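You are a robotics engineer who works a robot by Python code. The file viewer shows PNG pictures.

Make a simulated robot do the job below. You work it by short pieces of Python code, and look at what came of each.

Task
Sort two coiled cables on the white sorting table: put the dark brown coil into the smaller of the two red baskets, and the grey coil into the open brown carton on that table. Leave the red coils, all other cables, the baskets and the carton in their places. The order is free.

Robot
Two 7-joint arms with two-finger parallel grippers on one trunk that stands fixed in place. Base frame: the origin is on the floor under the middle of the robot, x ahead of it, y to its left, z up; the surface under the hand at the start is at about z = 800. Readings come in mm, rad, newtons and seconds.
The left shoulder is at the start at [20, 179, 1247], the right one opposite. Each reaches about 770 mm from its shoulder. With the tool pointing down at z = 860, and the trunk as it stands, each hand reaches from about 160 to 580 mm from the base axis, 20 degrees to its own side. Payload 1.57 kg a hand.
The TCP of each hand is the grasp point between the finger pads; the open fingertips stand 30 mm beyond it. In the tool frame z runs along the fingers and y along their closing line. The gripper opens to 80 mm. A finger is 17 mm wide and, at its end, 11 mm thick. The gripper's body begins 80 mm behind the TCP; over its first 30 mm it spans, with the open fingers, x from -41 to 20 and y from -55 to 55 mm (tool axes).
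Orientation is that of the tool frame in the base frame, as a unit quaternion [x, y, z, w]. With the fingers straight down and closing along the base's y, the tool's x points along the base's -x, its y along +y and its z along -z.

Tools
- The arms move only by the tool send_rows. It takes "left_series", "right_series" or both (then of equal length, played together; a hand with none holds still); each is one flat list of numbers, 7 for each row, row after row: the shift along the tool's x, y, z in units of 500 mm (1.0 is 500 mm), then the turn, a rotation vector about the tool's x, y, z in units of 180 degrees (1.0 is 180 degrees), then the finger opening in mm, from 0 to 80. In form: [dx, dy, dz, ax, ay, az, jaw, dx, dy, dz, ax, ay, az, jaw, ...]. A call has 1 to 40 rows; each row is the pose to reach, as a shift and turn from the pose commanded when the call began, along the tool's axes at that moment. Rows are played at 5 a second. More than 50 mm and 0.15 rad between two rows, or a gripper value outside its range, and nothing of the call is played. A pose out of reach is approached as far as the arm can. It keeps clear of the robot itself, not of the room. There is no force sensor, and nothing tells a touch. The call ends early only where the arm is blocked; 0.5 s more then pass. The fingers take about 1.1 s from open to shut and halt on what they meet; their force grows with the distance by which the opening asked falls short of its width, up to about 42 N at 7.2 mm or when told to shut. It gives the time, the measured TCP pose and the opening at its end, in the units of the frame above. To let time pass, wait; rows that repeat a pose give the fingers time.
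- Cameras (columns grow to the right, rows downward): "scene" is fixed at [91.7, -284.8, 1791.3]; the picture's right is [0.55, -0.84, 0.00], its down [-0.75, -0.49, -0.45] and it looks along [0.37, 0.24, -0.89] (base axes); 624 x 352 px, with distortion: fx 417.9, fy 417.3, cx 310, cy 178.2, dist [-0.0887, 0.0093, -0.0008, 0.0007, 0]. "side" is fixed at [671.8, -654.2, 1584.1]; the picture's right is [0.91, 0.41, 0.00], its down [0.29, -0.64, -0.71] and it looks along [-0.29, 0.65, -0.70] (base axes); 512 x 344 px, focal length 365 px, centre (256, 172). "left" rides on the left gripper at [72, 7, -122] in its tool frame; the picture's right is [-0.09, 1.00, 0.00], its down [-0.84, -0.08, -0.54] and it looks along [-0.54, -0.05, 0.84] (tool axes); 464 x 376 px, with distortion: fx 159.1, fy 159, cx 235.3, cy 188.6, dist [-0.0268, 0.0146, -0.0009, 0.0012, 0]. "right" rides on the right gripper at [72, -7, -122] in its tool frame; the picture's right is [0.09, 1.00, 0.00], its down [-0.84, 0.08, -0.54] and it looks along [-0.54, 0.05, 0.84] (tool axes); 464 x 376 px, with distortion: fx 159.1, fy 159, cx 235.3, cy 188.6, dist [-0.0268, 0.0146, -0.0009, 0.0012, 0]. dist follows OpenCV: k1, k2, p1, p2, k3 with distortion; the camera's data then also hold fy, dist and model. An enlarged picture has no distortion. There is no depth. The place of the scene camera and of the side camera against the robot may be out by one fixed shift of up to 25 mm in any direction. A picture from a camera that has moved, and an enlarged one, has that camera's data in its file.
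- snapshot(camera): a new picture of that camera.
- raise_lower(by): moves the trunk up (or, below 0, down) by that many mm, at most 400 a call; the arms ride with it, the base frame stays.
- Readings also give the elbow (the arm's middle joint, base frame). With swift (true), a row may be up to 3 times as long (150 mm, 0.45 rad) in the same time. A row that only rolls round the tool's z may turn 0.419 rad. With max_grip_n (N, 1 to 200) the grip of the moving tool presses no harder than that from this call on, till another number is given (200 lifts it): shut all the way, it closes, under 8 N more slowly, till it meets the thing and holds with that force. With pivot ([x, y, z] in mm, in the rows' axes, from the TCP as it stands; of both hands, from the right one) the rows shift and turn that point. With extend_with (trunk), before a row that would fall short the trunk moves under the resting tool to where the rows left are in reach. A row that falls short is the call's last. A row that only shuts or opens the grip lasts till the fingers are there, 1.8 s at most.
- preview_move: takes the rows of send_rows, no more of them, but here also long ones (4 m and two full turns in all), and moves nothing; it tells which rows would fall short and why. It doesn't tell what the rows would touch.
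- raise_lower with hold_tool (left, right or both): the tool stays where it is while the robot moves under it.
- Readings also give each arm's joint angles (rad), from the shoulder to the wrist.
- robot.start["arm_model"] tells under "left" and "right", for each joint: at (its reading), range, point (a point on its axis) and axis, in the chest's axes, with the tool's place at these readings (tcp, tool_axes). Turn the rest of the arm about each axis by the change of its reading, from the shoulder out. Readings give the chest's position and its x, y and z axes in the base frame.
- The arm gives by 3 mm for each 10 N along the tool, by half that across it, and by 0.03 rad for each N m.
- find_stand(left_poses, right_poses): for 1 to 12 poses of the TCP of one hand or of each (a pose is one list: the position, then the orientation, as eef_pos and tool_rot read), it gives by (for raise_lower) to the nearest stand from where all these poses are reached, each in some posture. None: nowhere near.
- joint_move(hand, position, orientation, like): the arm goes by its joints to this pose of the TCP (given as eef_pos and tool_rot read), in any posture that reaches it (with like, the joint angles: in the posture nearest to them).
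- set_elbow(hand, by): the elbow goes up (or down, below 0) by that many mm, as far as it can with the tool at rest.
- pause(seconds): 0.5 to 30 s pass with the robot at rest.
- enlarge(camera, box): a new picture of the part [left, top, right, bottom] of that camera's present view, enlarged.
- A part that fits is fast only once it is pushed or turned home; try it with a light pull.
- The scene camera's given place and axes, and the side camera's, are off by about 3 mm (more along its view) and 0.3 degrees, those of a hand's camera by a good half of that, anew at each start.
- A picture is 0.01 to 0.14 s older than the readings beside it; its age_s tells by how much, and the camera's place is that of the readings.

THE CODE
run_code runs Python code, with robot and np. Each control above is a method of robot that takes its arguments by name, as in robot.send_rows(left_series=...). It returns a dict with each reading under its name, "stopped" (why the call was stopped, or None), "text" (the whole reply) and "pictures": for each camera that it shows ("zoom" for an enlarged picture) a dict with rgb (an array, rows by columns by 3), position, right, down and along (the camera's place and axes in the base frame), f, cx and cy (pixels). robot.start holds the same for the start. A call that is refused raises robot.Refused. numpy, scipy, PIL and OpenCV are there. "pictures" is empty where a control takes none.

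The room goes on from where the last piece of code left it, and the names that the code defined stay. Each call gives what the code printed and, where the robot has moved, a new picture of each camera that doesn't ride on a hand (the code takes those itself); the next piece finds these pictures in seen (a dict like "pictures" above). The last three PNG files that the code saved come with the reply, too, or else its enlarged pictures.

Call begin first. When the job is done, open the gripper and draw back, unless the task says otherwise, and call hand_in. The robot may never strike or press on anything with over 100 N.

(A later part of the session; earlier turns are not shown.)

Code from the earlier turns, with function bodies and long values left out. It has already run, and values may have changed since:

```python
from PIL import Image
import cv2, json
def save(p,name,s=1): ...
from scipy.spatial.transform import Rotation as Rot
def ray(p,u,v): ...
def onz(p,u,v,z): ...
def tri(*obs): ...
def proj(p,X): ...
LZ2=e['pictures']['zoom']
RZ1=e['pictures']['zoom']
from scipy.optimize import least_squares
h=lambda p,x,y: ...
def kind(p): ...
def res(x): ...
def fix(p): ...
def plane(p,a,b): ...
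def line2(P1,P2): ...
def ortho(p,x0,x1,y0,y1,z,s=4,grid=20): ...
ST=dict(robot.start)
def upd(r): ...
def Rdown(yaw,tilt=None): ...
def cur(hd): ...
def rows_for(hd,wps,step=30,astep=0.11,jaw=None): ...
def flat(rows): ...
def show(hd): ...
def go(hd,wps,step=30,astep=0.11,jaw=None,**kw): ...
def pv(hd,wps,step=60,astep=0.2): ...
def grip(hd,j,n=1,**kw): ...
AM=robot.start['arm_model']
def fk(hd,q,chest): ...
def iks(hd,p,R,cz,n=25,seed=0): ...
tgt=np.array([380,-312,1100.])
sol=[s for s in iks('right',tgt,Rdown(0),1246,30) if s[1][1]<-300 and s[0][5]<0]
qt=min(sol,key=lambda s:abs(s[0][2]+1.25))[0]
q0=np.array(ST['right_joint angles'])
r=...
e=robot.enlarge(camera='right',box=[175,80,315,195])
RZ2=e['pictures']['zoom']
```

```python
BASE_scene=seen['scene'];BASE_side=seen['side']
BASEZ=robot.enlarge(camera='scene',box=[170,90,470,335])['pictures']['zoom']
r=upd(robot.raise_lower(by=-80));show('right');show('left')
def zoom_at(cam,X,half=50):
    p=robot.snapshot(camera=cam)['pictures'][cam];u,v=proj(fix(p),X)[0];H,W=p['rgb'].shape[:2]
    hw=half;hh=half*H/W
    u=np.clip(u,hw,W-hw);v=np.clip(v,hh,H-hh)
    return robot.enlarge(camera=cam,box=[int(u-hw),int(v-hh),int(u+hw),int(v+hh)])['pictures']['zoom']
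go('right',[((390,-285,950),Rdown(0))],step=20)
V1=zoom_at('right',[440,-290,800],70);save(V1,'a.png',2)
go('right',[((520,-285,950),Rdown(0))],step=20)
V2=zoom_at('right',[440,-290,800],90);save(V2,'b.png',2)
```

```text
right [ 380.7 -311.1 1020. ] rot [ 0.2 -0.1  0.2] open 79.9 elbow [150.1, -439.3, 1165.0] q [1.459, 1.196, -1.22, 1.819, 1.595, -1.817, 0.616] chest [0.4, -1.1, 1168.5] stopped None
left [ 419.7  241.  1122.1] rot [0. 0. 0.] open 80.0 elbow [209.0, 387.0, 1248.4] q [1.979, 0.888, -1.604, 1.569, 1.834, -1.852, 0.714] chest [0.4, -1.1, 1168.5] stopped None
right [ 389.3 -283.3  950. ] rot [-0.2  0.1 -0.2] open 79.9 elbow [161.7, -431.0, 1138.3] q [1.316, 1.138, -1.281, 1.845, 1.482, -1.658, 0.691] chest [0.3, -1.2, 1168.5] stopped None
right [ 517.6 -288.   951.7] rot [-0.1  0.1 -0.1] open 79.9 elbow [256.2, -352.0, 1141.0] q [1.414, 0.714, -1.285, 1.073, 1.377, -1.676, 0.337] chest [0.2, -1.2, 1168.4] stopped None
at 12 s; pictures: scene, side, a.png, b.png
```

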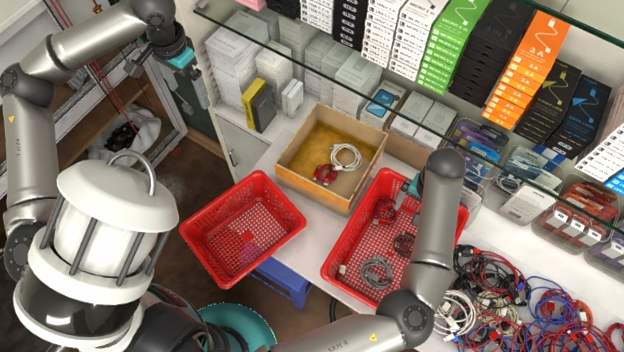

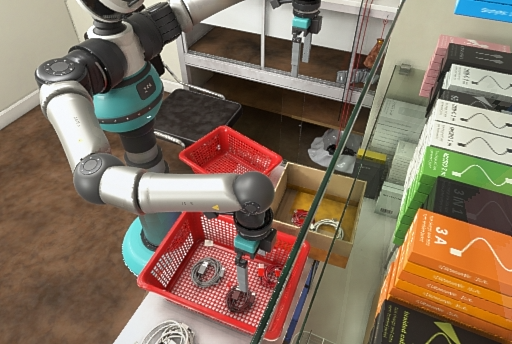

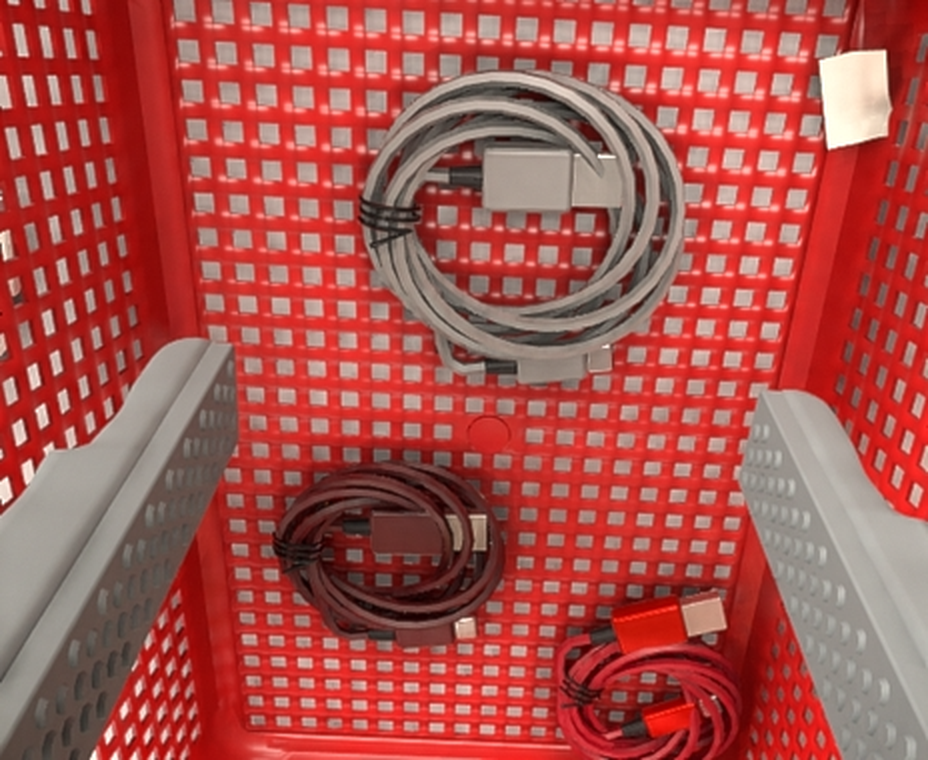

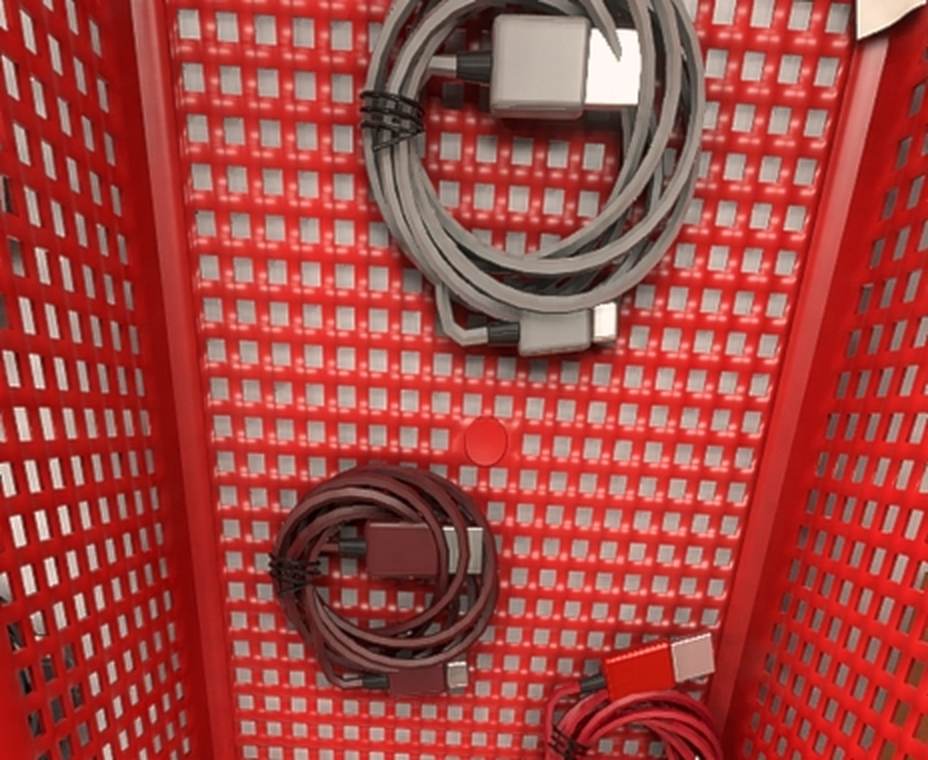

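```python
print('dot',tri(h(V1,489,434),h(V2,486,442),h(RZ2,451,473),h(RZ1,349,510)))
print('dot',tri(h(V1,489,434),h(V2,486,442)))
print('gusb',tri(h(V1,527,178),h(V2,540,62)))
print('busb',tri(h(V1,408,534),h(V2,403,548)))
print('gtie',tri(h(V1,388,218),h(V2,392,115)))
print('btie',tri(h(V1,298,550),h(V2,294,572)))
print('g small plug',tri(h(V1,600,360),h(V2,604,322)))
print('b small plug',tri(h(V1,465,629),h(V2,457,675)))
print('g far top',tri(h(V1,545,353),h(V2,545,303)))
Image.fromarray(ortho(V1,340,540,-360,-220,806,5,10)).save('a.png')
Image.fromarray(ortho(V2,340,540,-360,-220,806,5,10)).save('b.png')
```

```text
dot (array([ 454. , -284.1,  801. ]), [1.1, 0.6, 1.4, 0.4])
dot (array([ 453.6, -283.3,  801.8]), [0.3, 0.3])
gusb (array([ 379. , -279.9,  812.5]), [0.3, 0.3])
busb (array([ 481.7, -304.6,  814.3]), [0.5, 0.5])
gtie (array([ 391.1, -312.6,  814.3]), [0.2, 0.2])
btie (array([ 491.3, -336.7,  812.7]), [0.4, 0.4])
g small plug (array([ 424.2, -256.2,  811.5]), [0.5, 0.5])
b small plug (array([ 517.6, -285.7,  810.6]), [0.4, 0.4])
g far top (array([ 422. , -271.7,  815.1]), [1.0, 1.0])
at 12 s; pictures: a.png, b.png
```

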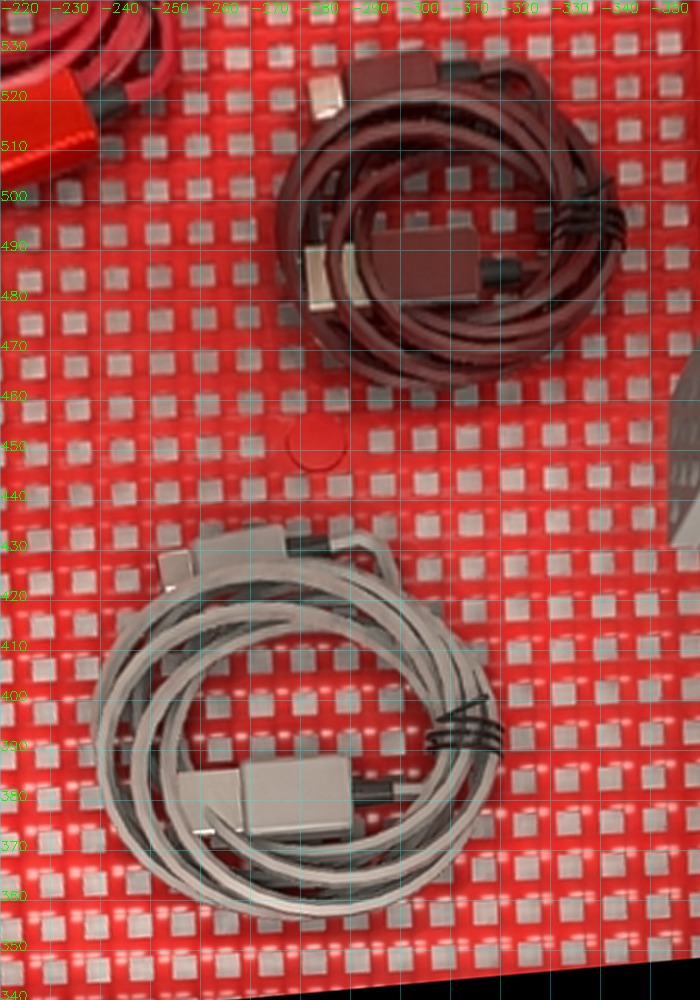

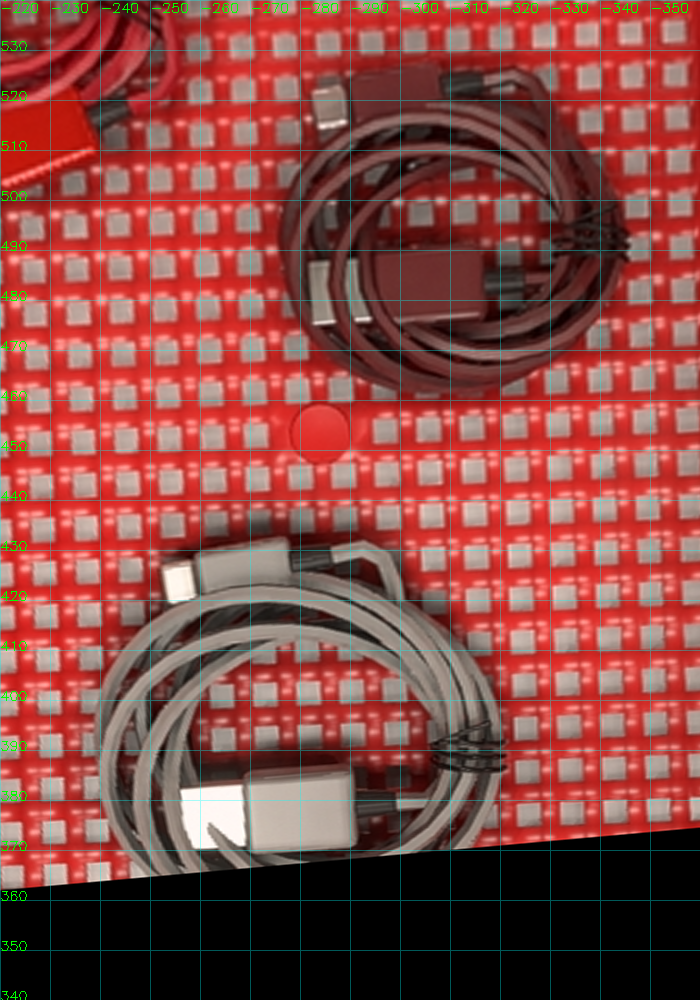

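```python
go('right',[((520,-285,975),Rdown(0)),((540,-90,975),Rdown(0))],step=25)
C1=zoom_at('right',[550,-60,810],80);save(C1,'a.png',2)
go('right',[((470,-20,975),Rdown(0))],step=25)
C2=zoom_at('right',[550,-60,810],80);save(C2,'b.png',2)
```

```text
right [537.5 -89.8 974.8] rot [ 0.  -0.1  0.2] open 79.9 elbow [308.6, -228.7, 1151.0] q [1.489, 0.257, -1.299, 0.929, 1.353, -1.723, 0.641] chest [-0.4, -0.4, 1165.6] stopped None
right [475.2 -19.7 974.7] rot [ 0.2 -0.3 -0.3] open 79.9 elbow [305.1, -227.8, 1141.7] q [1.473, 0.267, -1.344, 1.29, 1.422, -1.731, 1.005] chest [-0.4, -0.0, 1165.5] stopped None
at 16 s; pictures: scene, side, a.png, b.png
```

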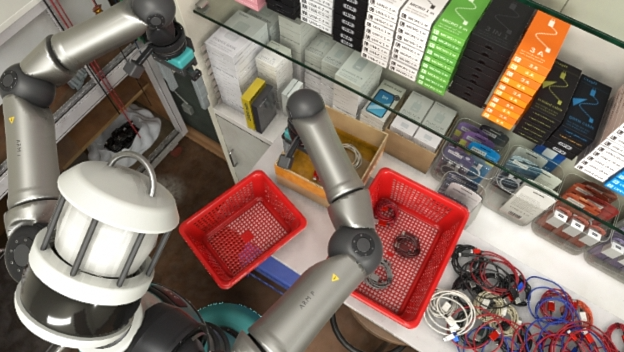

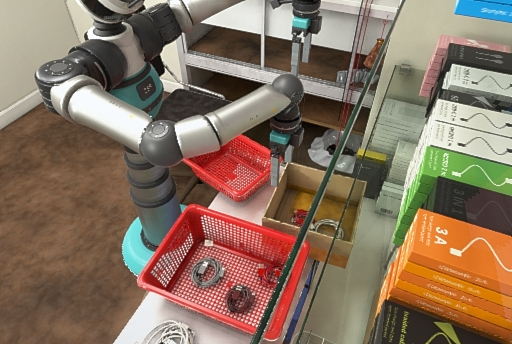

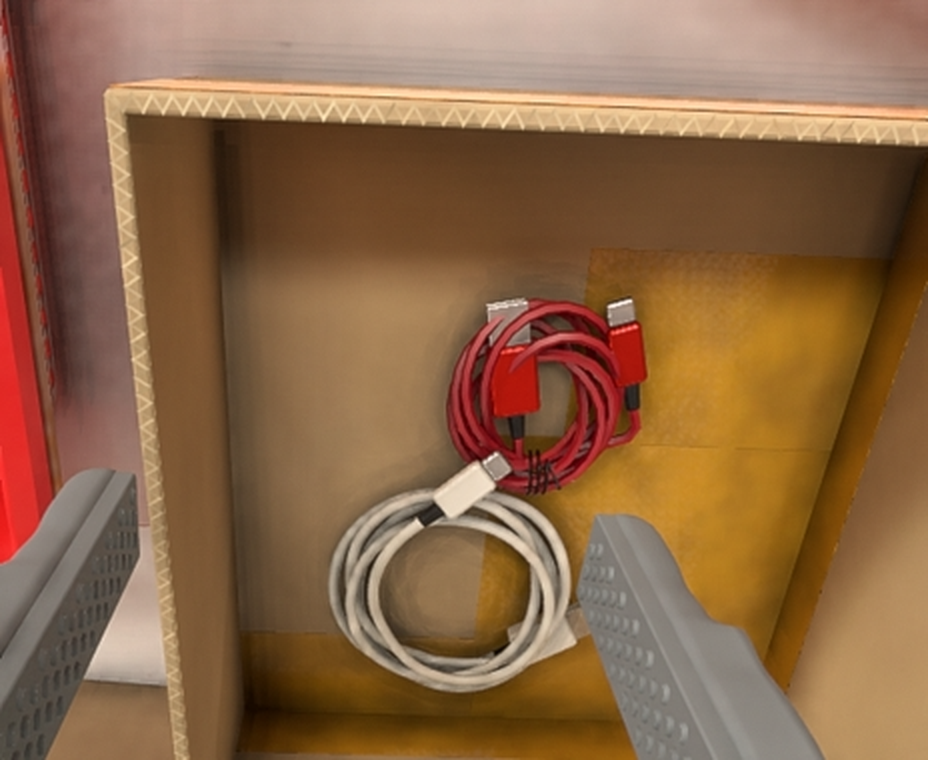

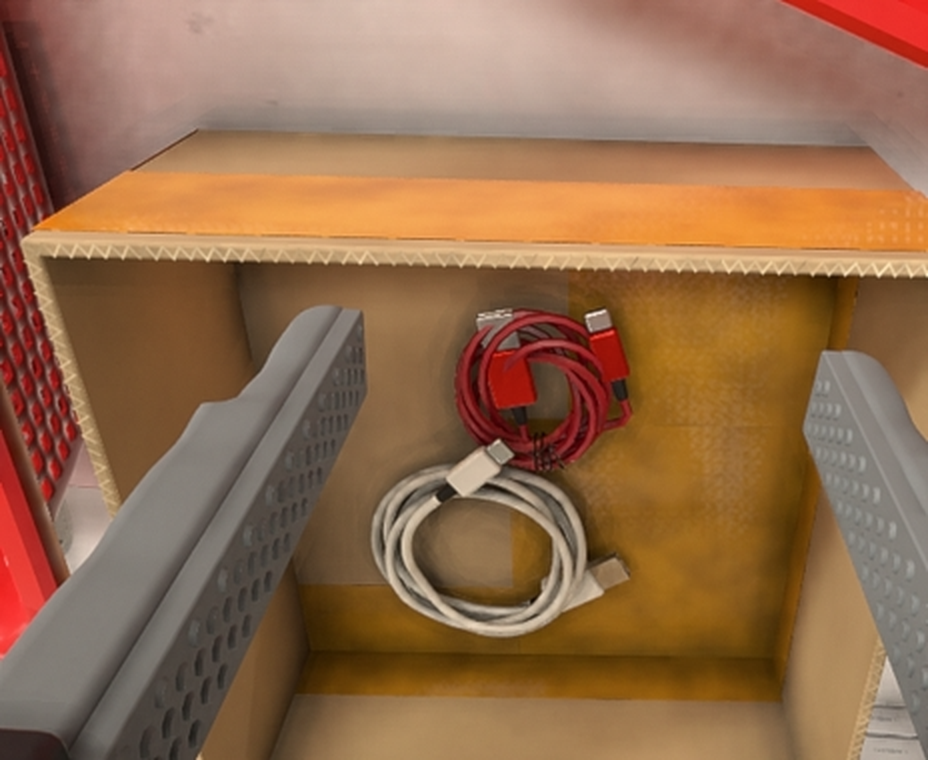

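```python
upd(robot.pause(seconds=0.5));show('right')
print(C1['position'],C2['position'])
print('corner',tri(h(C1,105,88),h(C2,22,236),h(LZ2,110,166)))
print('corner in',tri(h(C1,127,113),h(C2,43,257)))
print('redplug',tri(h(C1,621,311),h(C2,597,320),h(LZ2,447,190)))
print('whiteplug',tri(h(C1,496,466),h(C2,500,451),h(LZ2,402,292)))
print('floor tape',tri(h(C1,478,638),h(C2,512,585)))
print('rim near',onz(C1,460,143/2,900),onz(C1,200,123/2,900),'rim right',onz(C1,188/2,375,900))
Image.fromarray(ortho(C1,460,680,-150,80,810,4,10)).save('a.png')
```

```text
right [475.4 -19.7 974.6] rot [ 0.3 -0.2 -0.3] open 79.9 elbow [305.1, -227.8, 1141.7] q [1.473, 0.267, -1.344, 1.286, 1.424, -1.731, 1.002] chest [-0.3, -0.1, 1165.5] stopped None
[ 465.6  -97.1 1095.6] [ 401.8  -27.8 1095.2]
corner (array([ 475.7, -145.3,  897.7]), [1.4, 2.6, 3.9])
corner in (array([ 478.9, -142. ,  902.3]), [0.3, 0.3])
redplug (array([525. , -16. , 801.4]), [0.6, 2.1, 1.6])
whiteplug (array([574.8, -47.5, 811.1]), [0.6, 1.7, 1.6])
floor tape (array([644.4, -42.4, 804.9]), [1.6, 1.6])
rim near [469.99063563   5.8463937  900.        ] [476.08440976 -91.72944346 900.        ] rim right [ 631.10757778 -133.23643133  900.        ]
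at 16 s; pictures: scene, side, a.png
```

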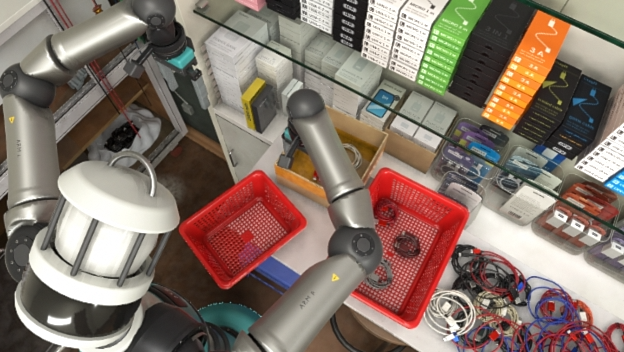

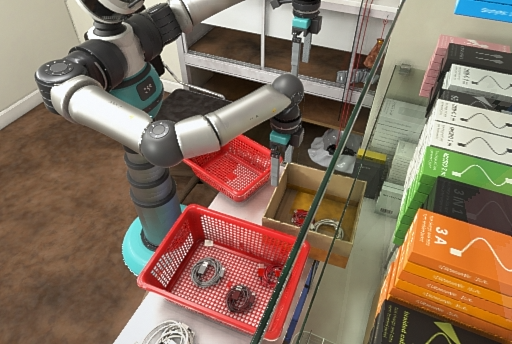

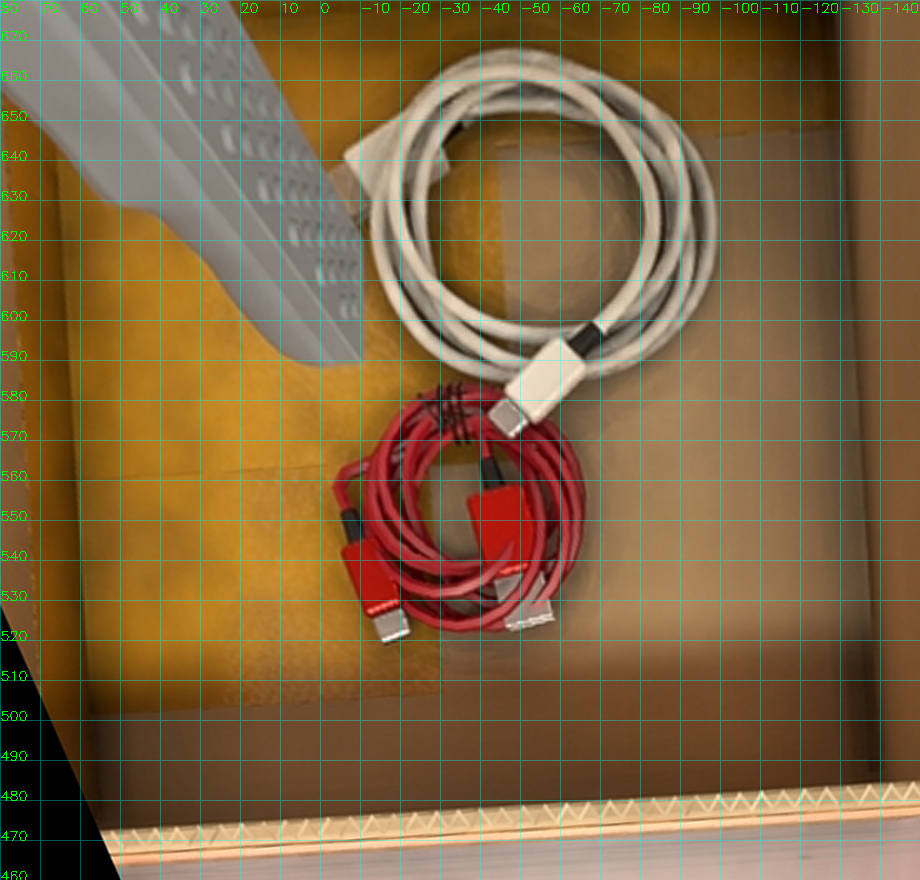

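```python
pv('right',[((420,-275,975),Rdown(-90)),((420,-275,834),None),((420,-275,975),None),((510,-70,975),Rdown(15)),((510,-70,834),None)])
go('right',[((420.5,-275,975),Rdown(-90))],step=25,jaw=32)
go('right',[((420.5,-275,875),Rdown(-90))],step=20)
def tips(hd,z=30,op=None):
    p,R=cur(hd);op=ST[hd+'_opening'] if op is None else op;out=[]
    for sg in(1,-1):
        out.append(np.array([p+R.apply([x,sg*y,z]) for x,y in[(8.5,op/2),(-8.5,op/2),(-8.5,op/2+11),(8.5,op/2+11)]]))
    return out
def overlay(P,polys,name,s=2):
    im=np.array(Image.fromarray(P['rgb']).resize((P['rgb'].shape[1]*s,P['rgb'].shape[0]*s),Image.LANCZOS))
    for poly,col in polys:
        uv=(proj(fix(P),poly)+.5)*s-.5;cv2.polylines(im,[uv.round().astype(np.int32)],True,col,1,cv2.LINE_AA)
    Image.fromarray(im).save(name)
def check(hd,name,zs=(812,),half=60):
    p,R=cur(hd);P=zoom_at(hd,[p[0],p[1],(zs[0]+p[2]-30)/2],half);T=tips(hd)
    polys=[(t,(0,255,0)) for t in T]
    for z in zs:
        for t in T:
            t2=t.copy();t2[:,2]=z;polys.append((t2,(0,255,255)))
    overlay(P,polys,name);return P
P=check('right','a.png')
```

```text
every row is in reach
right [ 419.8 -276.8  973.5] rot [ -0.1   0.3 -89.7] open 31.7 elbow [193.4, -413.5, 1128.4] q [1.302, 1.012, -1.145, 1.7, 1.457, -1.785, 2.213] chest [-0.4, -0.2, 1165.5] stopped None
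right [ 421.8 -273.8  878.3] rot [ -0.4  -0.3 -90.2] open 31.7 elbow [190.4, -408.7, 1097.8] q [1.126, 0.986, -1.229, 1.655, 1.323, -1.562, 2.201] chest [0.2, -0.6, 1168.6] stopped None
at 21 s; pictures: scene, side, a.png
```

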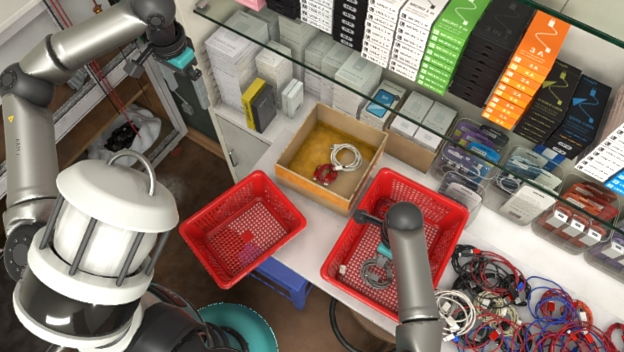

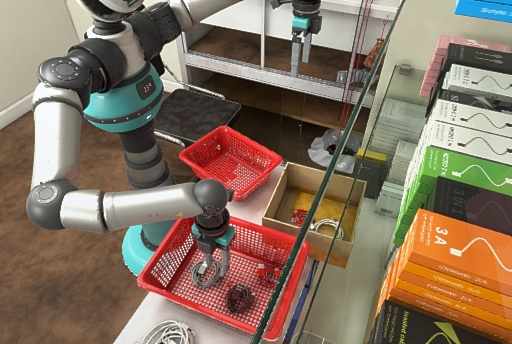

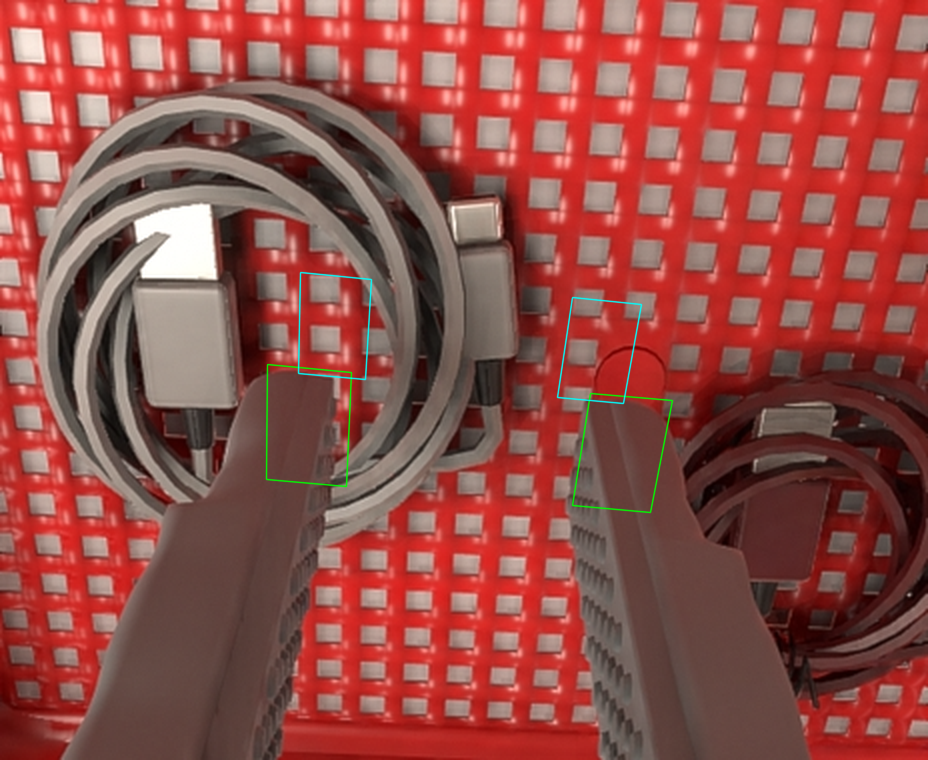

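```python
go('right',[((421,-276,851),Rdown(-90))],step=10)
P=check('right','a.png',zs=(808,))
```

```text
right [ 420.5 -275.9  849.8] rot [  0.1   0.1 -90.2] open 31.7 elbow [188.2, -404.7, 1086.9] q [1.07, 0.983, -1.237, 1.625, 1.299, -1.492, 2.18] chest [0.1, -0.6, 1168.6] stopped None
at 22 s; pictures: scene, side, a.png
```

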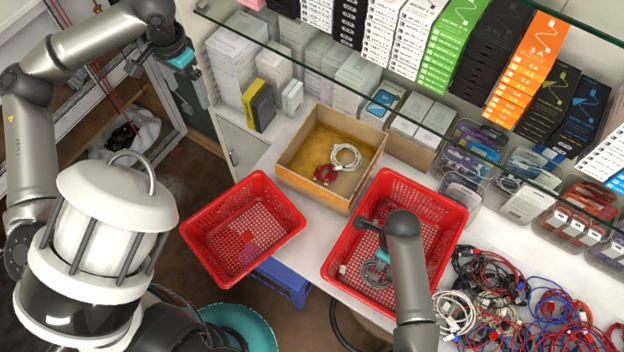

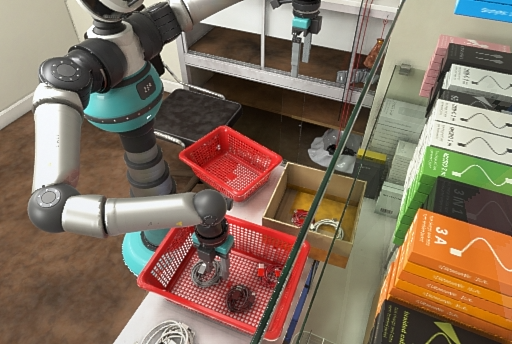

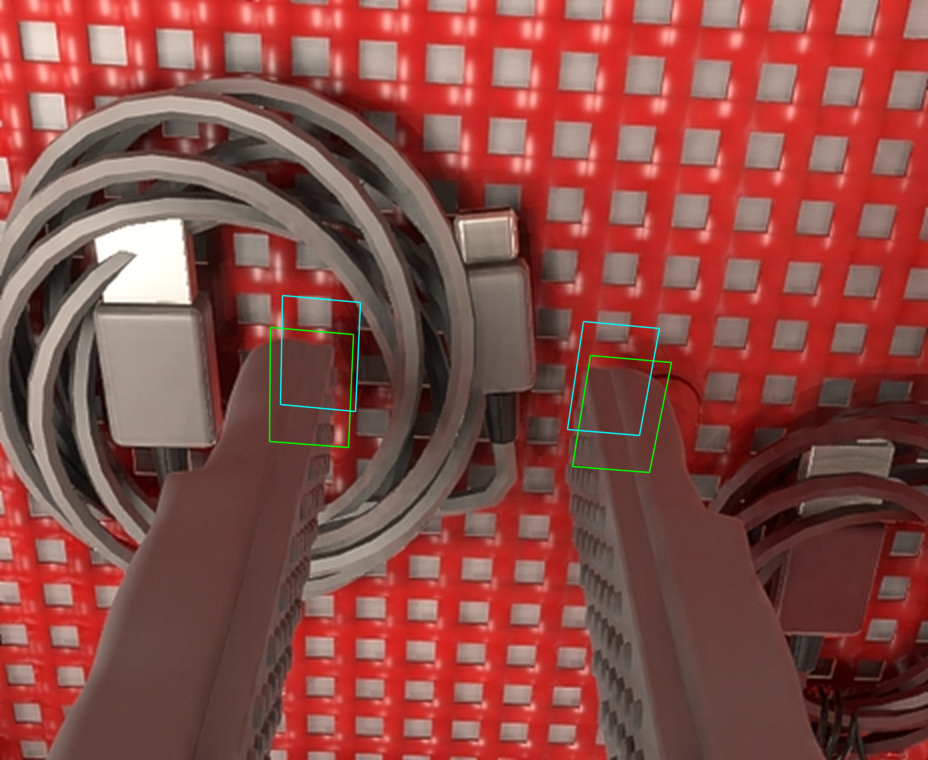

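```python
go('right',[((421.5,-276,835),Rdown(-90))],step=5)
P=check('right','a.png',zs=(802,),half=70)
grip('right',0,max_grip_n=20)
upd(robot.pause(seconds=0.5));show('right')
Pg=check('right','b.png',zs=(802,),half=70);poseG=cur('right')
```

```text
right [ 421.2 -276.3  835.5] rot [  0.   -0.1 -89.8] open 31.7 elbow [185.7, -405.4, 1082.0] q [1.045, 0.967, -1.248, 1.599, 1.276, -1.461, 2.168] chest [0.2, -0.6, 1168.6] stopped None
right [ 421.2 -276.2  835.5] rot [  0.   -0.1 -89.8] open 21.6 elbow [185.7, -405.4, 1082.0] q [1.045, 0.967, -1.246, 1.599, 1.274, -1.461, 2.168] chest [0.2, -0.6, 1168.6] stopped None
right [ 421.2 -276.2  835.5] rot [  0.   -0.1 -89.8] open 21.6 elbow [185.7, -403.8, 1082.6] q [1.045, 0.967, -1.246, 1.599, 1.274, -1.461, 2.168] chest [0.2, -0.6, 1168.6] stopped None
at 25 s; pictures: scene, side, a.png, b.png
```

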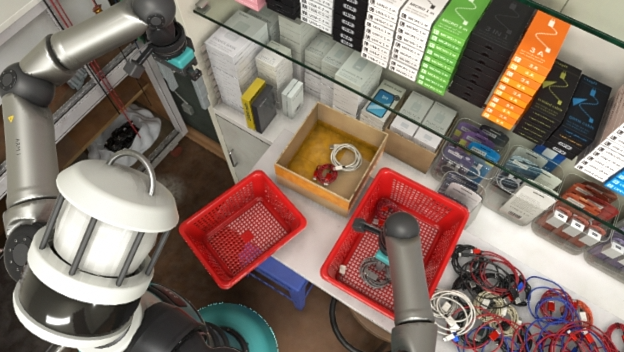

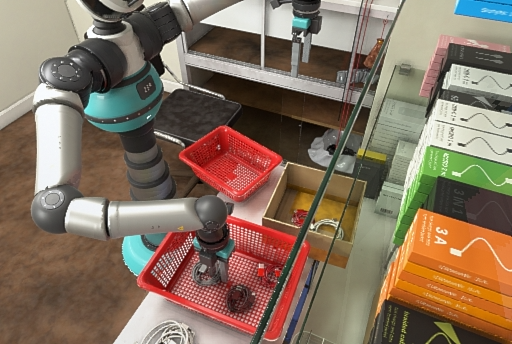

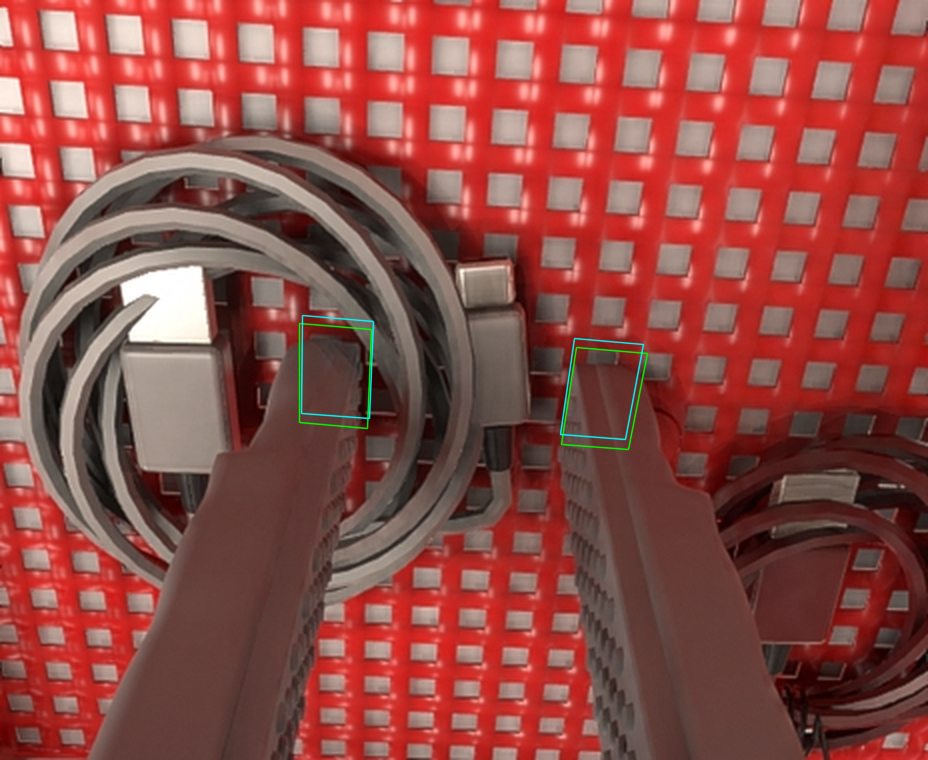

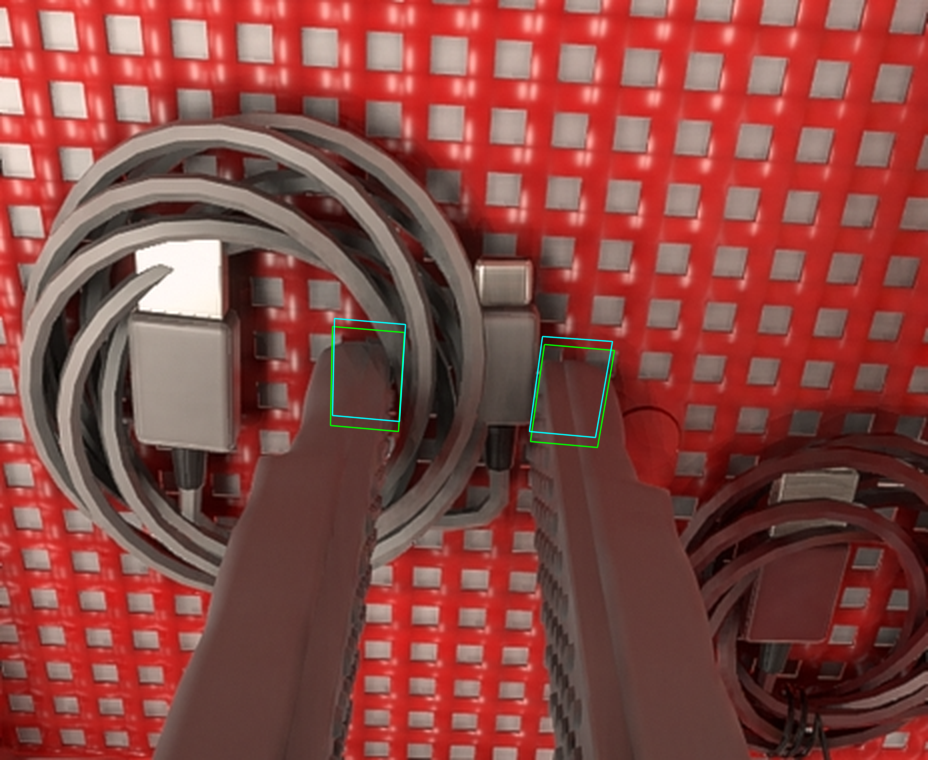

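```python
go('right',[((421.2,-276.2,870),Rdown(-90))],step=8)
p,R=cur('right');P=zoom_at('right',[p[0],p[1],p[2]-30],70);save(P,'a.png',2)
save(zoom_at('side',[400,-280,840],50),'b.png',2)
Image.fromarray(ortho(Pg,340,460,-340,-220,810,7,10)).save('c.png')
```

```text
right [ 420.5 -277.4  869.8] rot [  0.   -0.1 -89.8] open 21.6 elbow [188.3, -407.6, 1095.2] q [1.094, 0.99, -1.213, 1.648, 1.311, -1.541, 2.182] chest [0.2, -0.6, 1168.6] stopped None
at 26 s; pictures: scene, side, a.png, b.png, c.png
```

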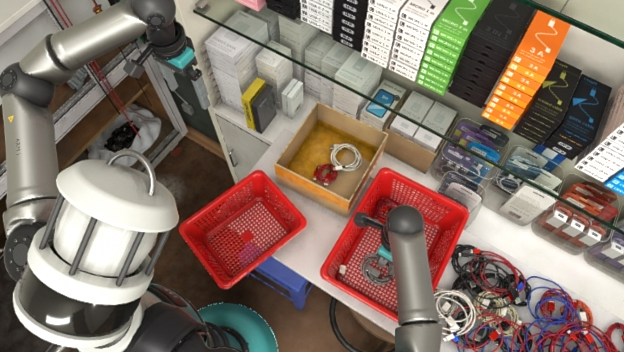

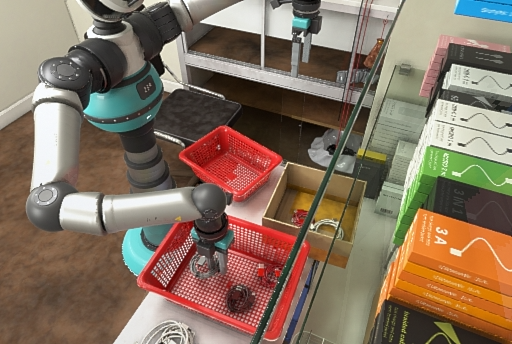

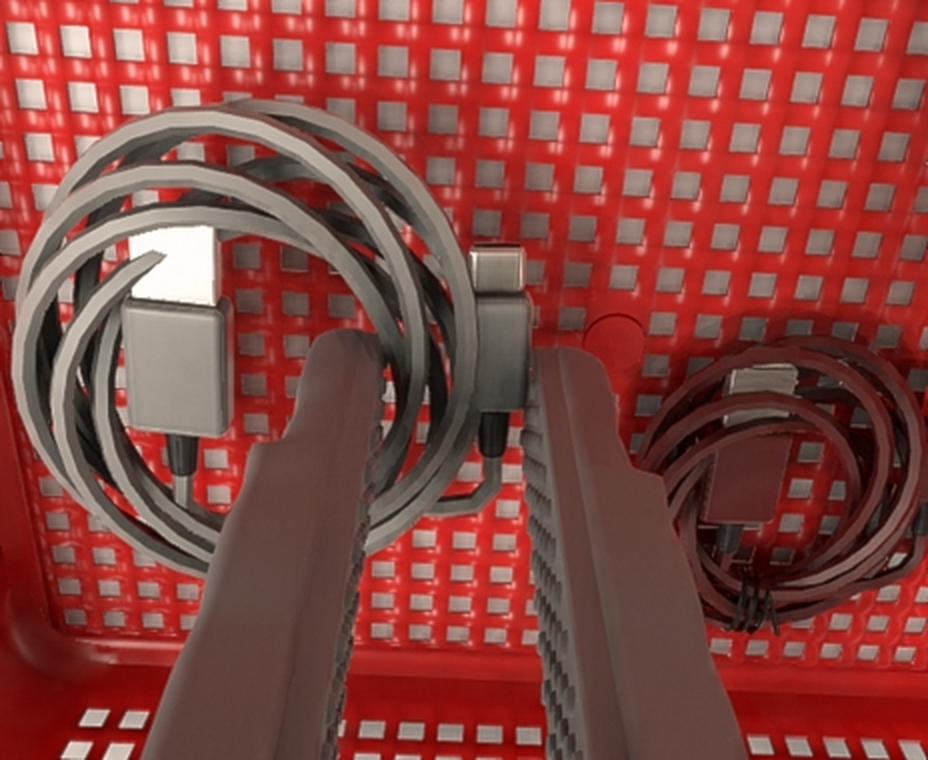

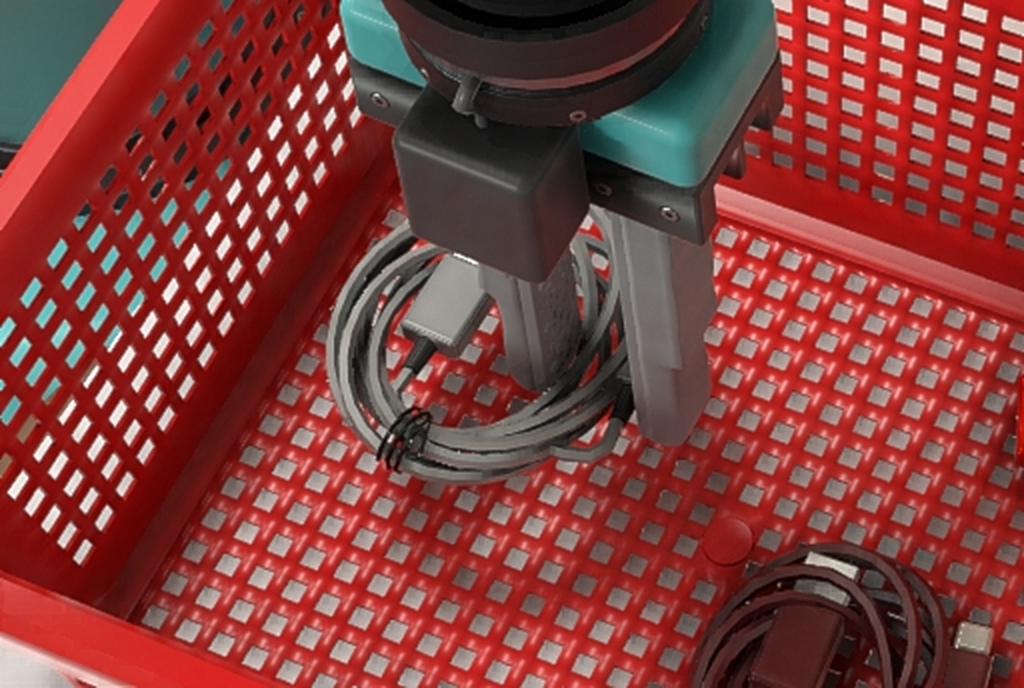

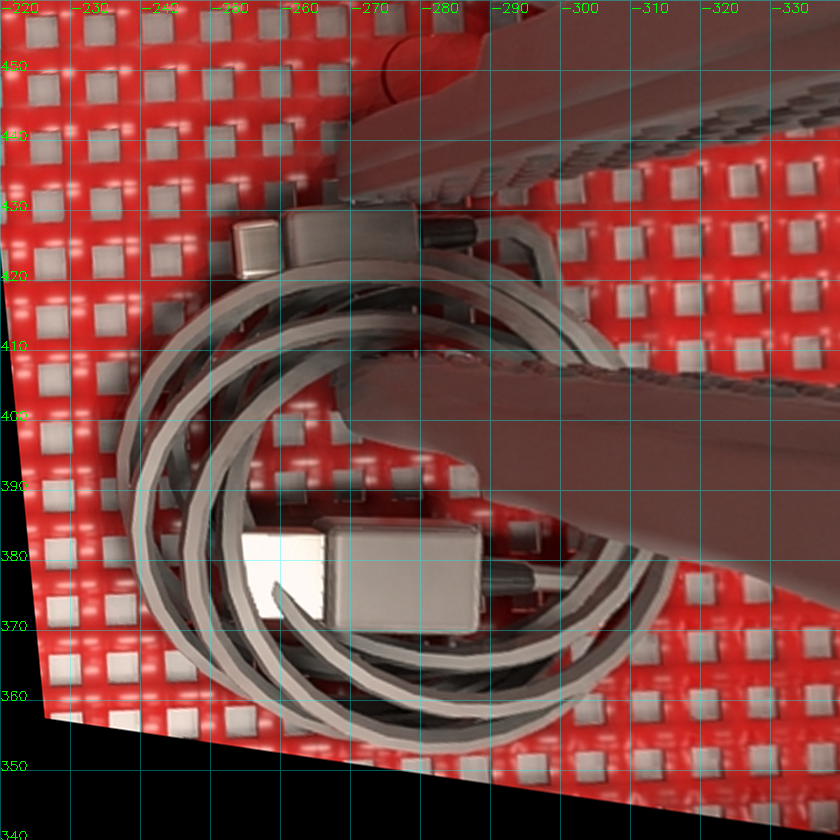

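```python
go('right',[((421,-276,975),Rdown(-90)),((512,-69,975),Rdown(15))],step=20,astep=0.09)
go('right',[((512,-69,950),Rdown(15))],step=10)
def coilpoly(hd,off,a,b_,z=None,dz=25):
    p,R=cur(hd);t=np.linspace(0,2*np.pi,40)
    Q=np.array([p+R.apply([off[0]+a*np.cos(k),off[1]+b_*np.sin(k),dz]) for k in t])
    if z is not None:Q[:,2]=z
    return Q
def chk2(name,half=80):
    p,R=cur('right');P=zoom_at('right',[515,-90,(p[2]-30+810)/2],half)
    T=[t.copy() for t in tips('right',op=30)]
    for t in T:t[:,2]=808
    overlay(P,[(coilpoly('right',(0,-33),40,35),(0,255,0)),(coilpoly('right',(0,-33),40,35,808),(0,255,255)),(coilpoly('right',(0,-33),40,35,900),(255,0,255))]+[(t,(0,255,255)) for t in T],name)
    print(coilpoly('right',(0,-33),40,35).min(0).round(1),coilpoly('right',(0,-33),40,35).max(0).round(1))
    return P
P=chk2('a.png',100)
save(zoom_at('side',[515,-90,880],50),'b.png',2)
```

```text
right [512.7 -68.6 973.8] rot [ 0.3  0.2 14.7] open 21.6 elbow [303.7, -240.3, 1142.6] q [1.456, 0.297, -1.29, 1.117, 1.367, -1.742, 0.531] chest [0.2, -0.7, 1168.7] stopped None
right [510.5 -69.8 951.6] rot [-0.2 -0.1 15.3] open 21.6 elbow [304.5, -242.2, 1136.1] q [1.435, 0.309, -1.34, 1.129, 1.368, -1.684, 0.531] chest [0.2, -0.5, 1168.3] stopped None
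[ 479.7 -137.1  926.6] [558.9 -66.4 926.9]
at 33 s; pictures: scene, side, a.png, b.png
```

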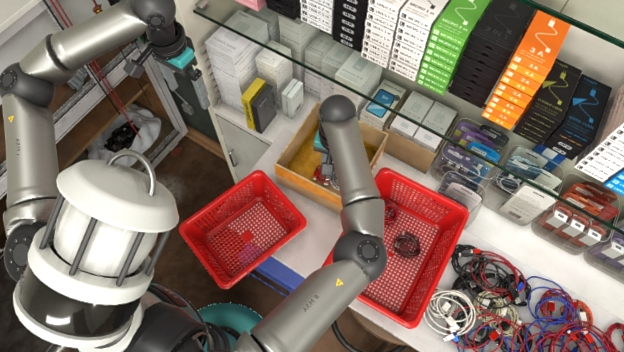

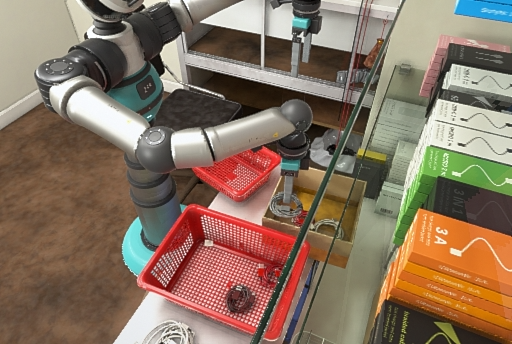

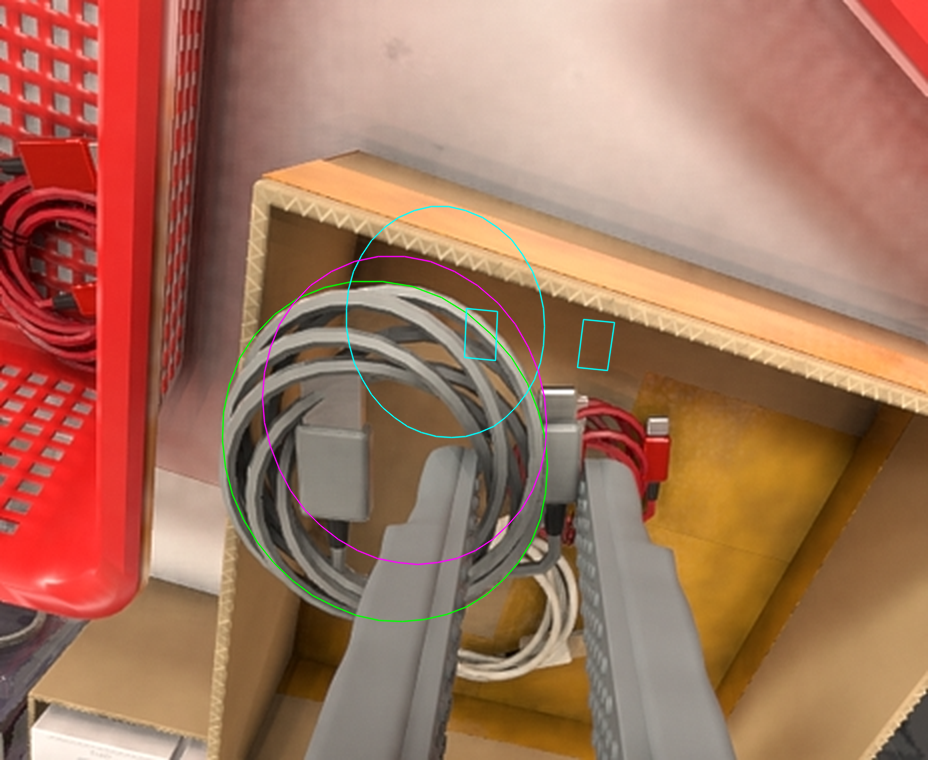

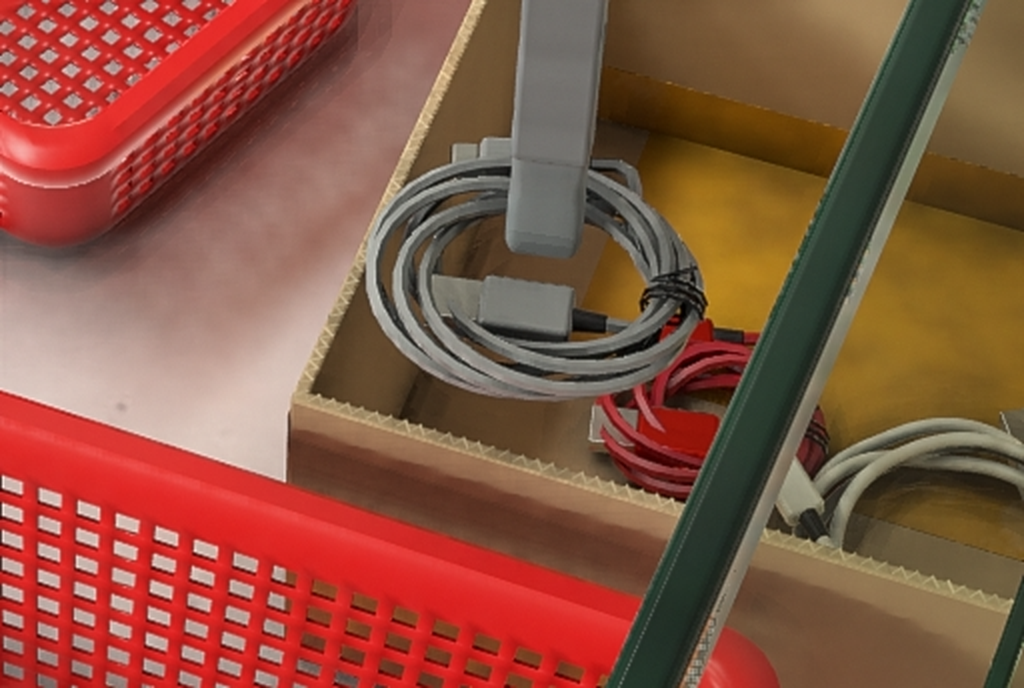

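```python
go('right',[((518,-63,945),Rdown(15)),((518,-63,875),None),((513,-68,862),None)],step=10)
P=chk2('a.png',80)
```

```text
right [514.4 -65.3 861.5] rot [-0.2 -0.1 15.3] open 21.6 elbow [299.0, -224.0, 1088.3] q [1.283, 0.258, -1.379, 1.019, 1.269, -1.522, 0.476] chest [0.2, -0.6, 1168.3] stopped None
[ 483.6 -132.6  836.5] [562.8 -61.9 836.8]
at 36 s; pictures: scene, side, a.png
```

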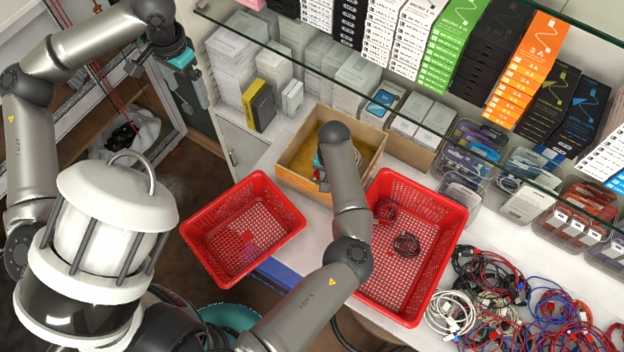

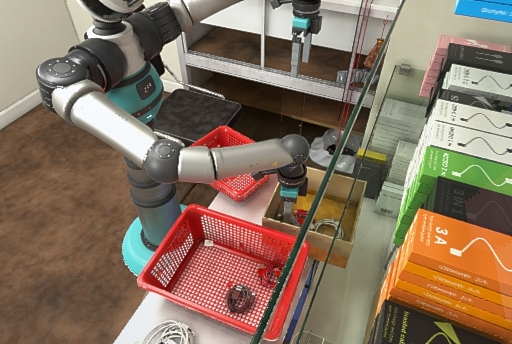

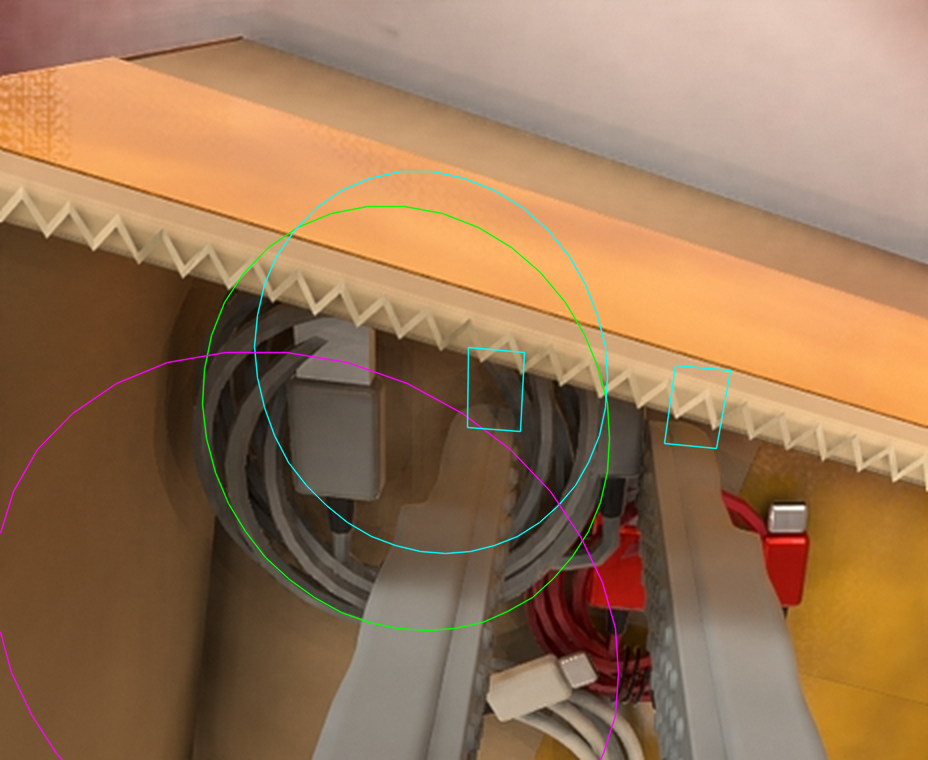

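```python
go('right',[((508,-70,856),Rdown(23))],step=4,astep=0.04)
go('right',[((508,-70,846),Rdown(23))],step=4)
P=chk2('a.png',80)
save(zoom_at('scene',[515,-90,840],52),'b.png',2)
save(zoom_at('left',[515,-90,840],40),'c.png',2)
```

```text
right [507.7 -71.  855.7] rot [ 0.3  0.  22.4] open 21.6 elbow [293.4, -236.5, 1087.8] q [1.269, 0.295, -1.381, 1.072, 1.274, -1.515, 0.365] chest [0.2, -0.7, 1168.3] stopped None
right [509.4 -70.7 845.6] rot [-0.2 -0.1 23.4] open 21.6 elbow [296.2, -234.9, 1086.6] q [1.255, 0.281, -1.389, 1.051, 1.258, -1.497, 0.344] chest [0.2, -0.6, 1168.3] stopped None
[ 483.4 -136.9  820.6] [561.8 -65.3 820.9]
at 38 s; pictures: scene, side, a.png, b.png, c.png
```

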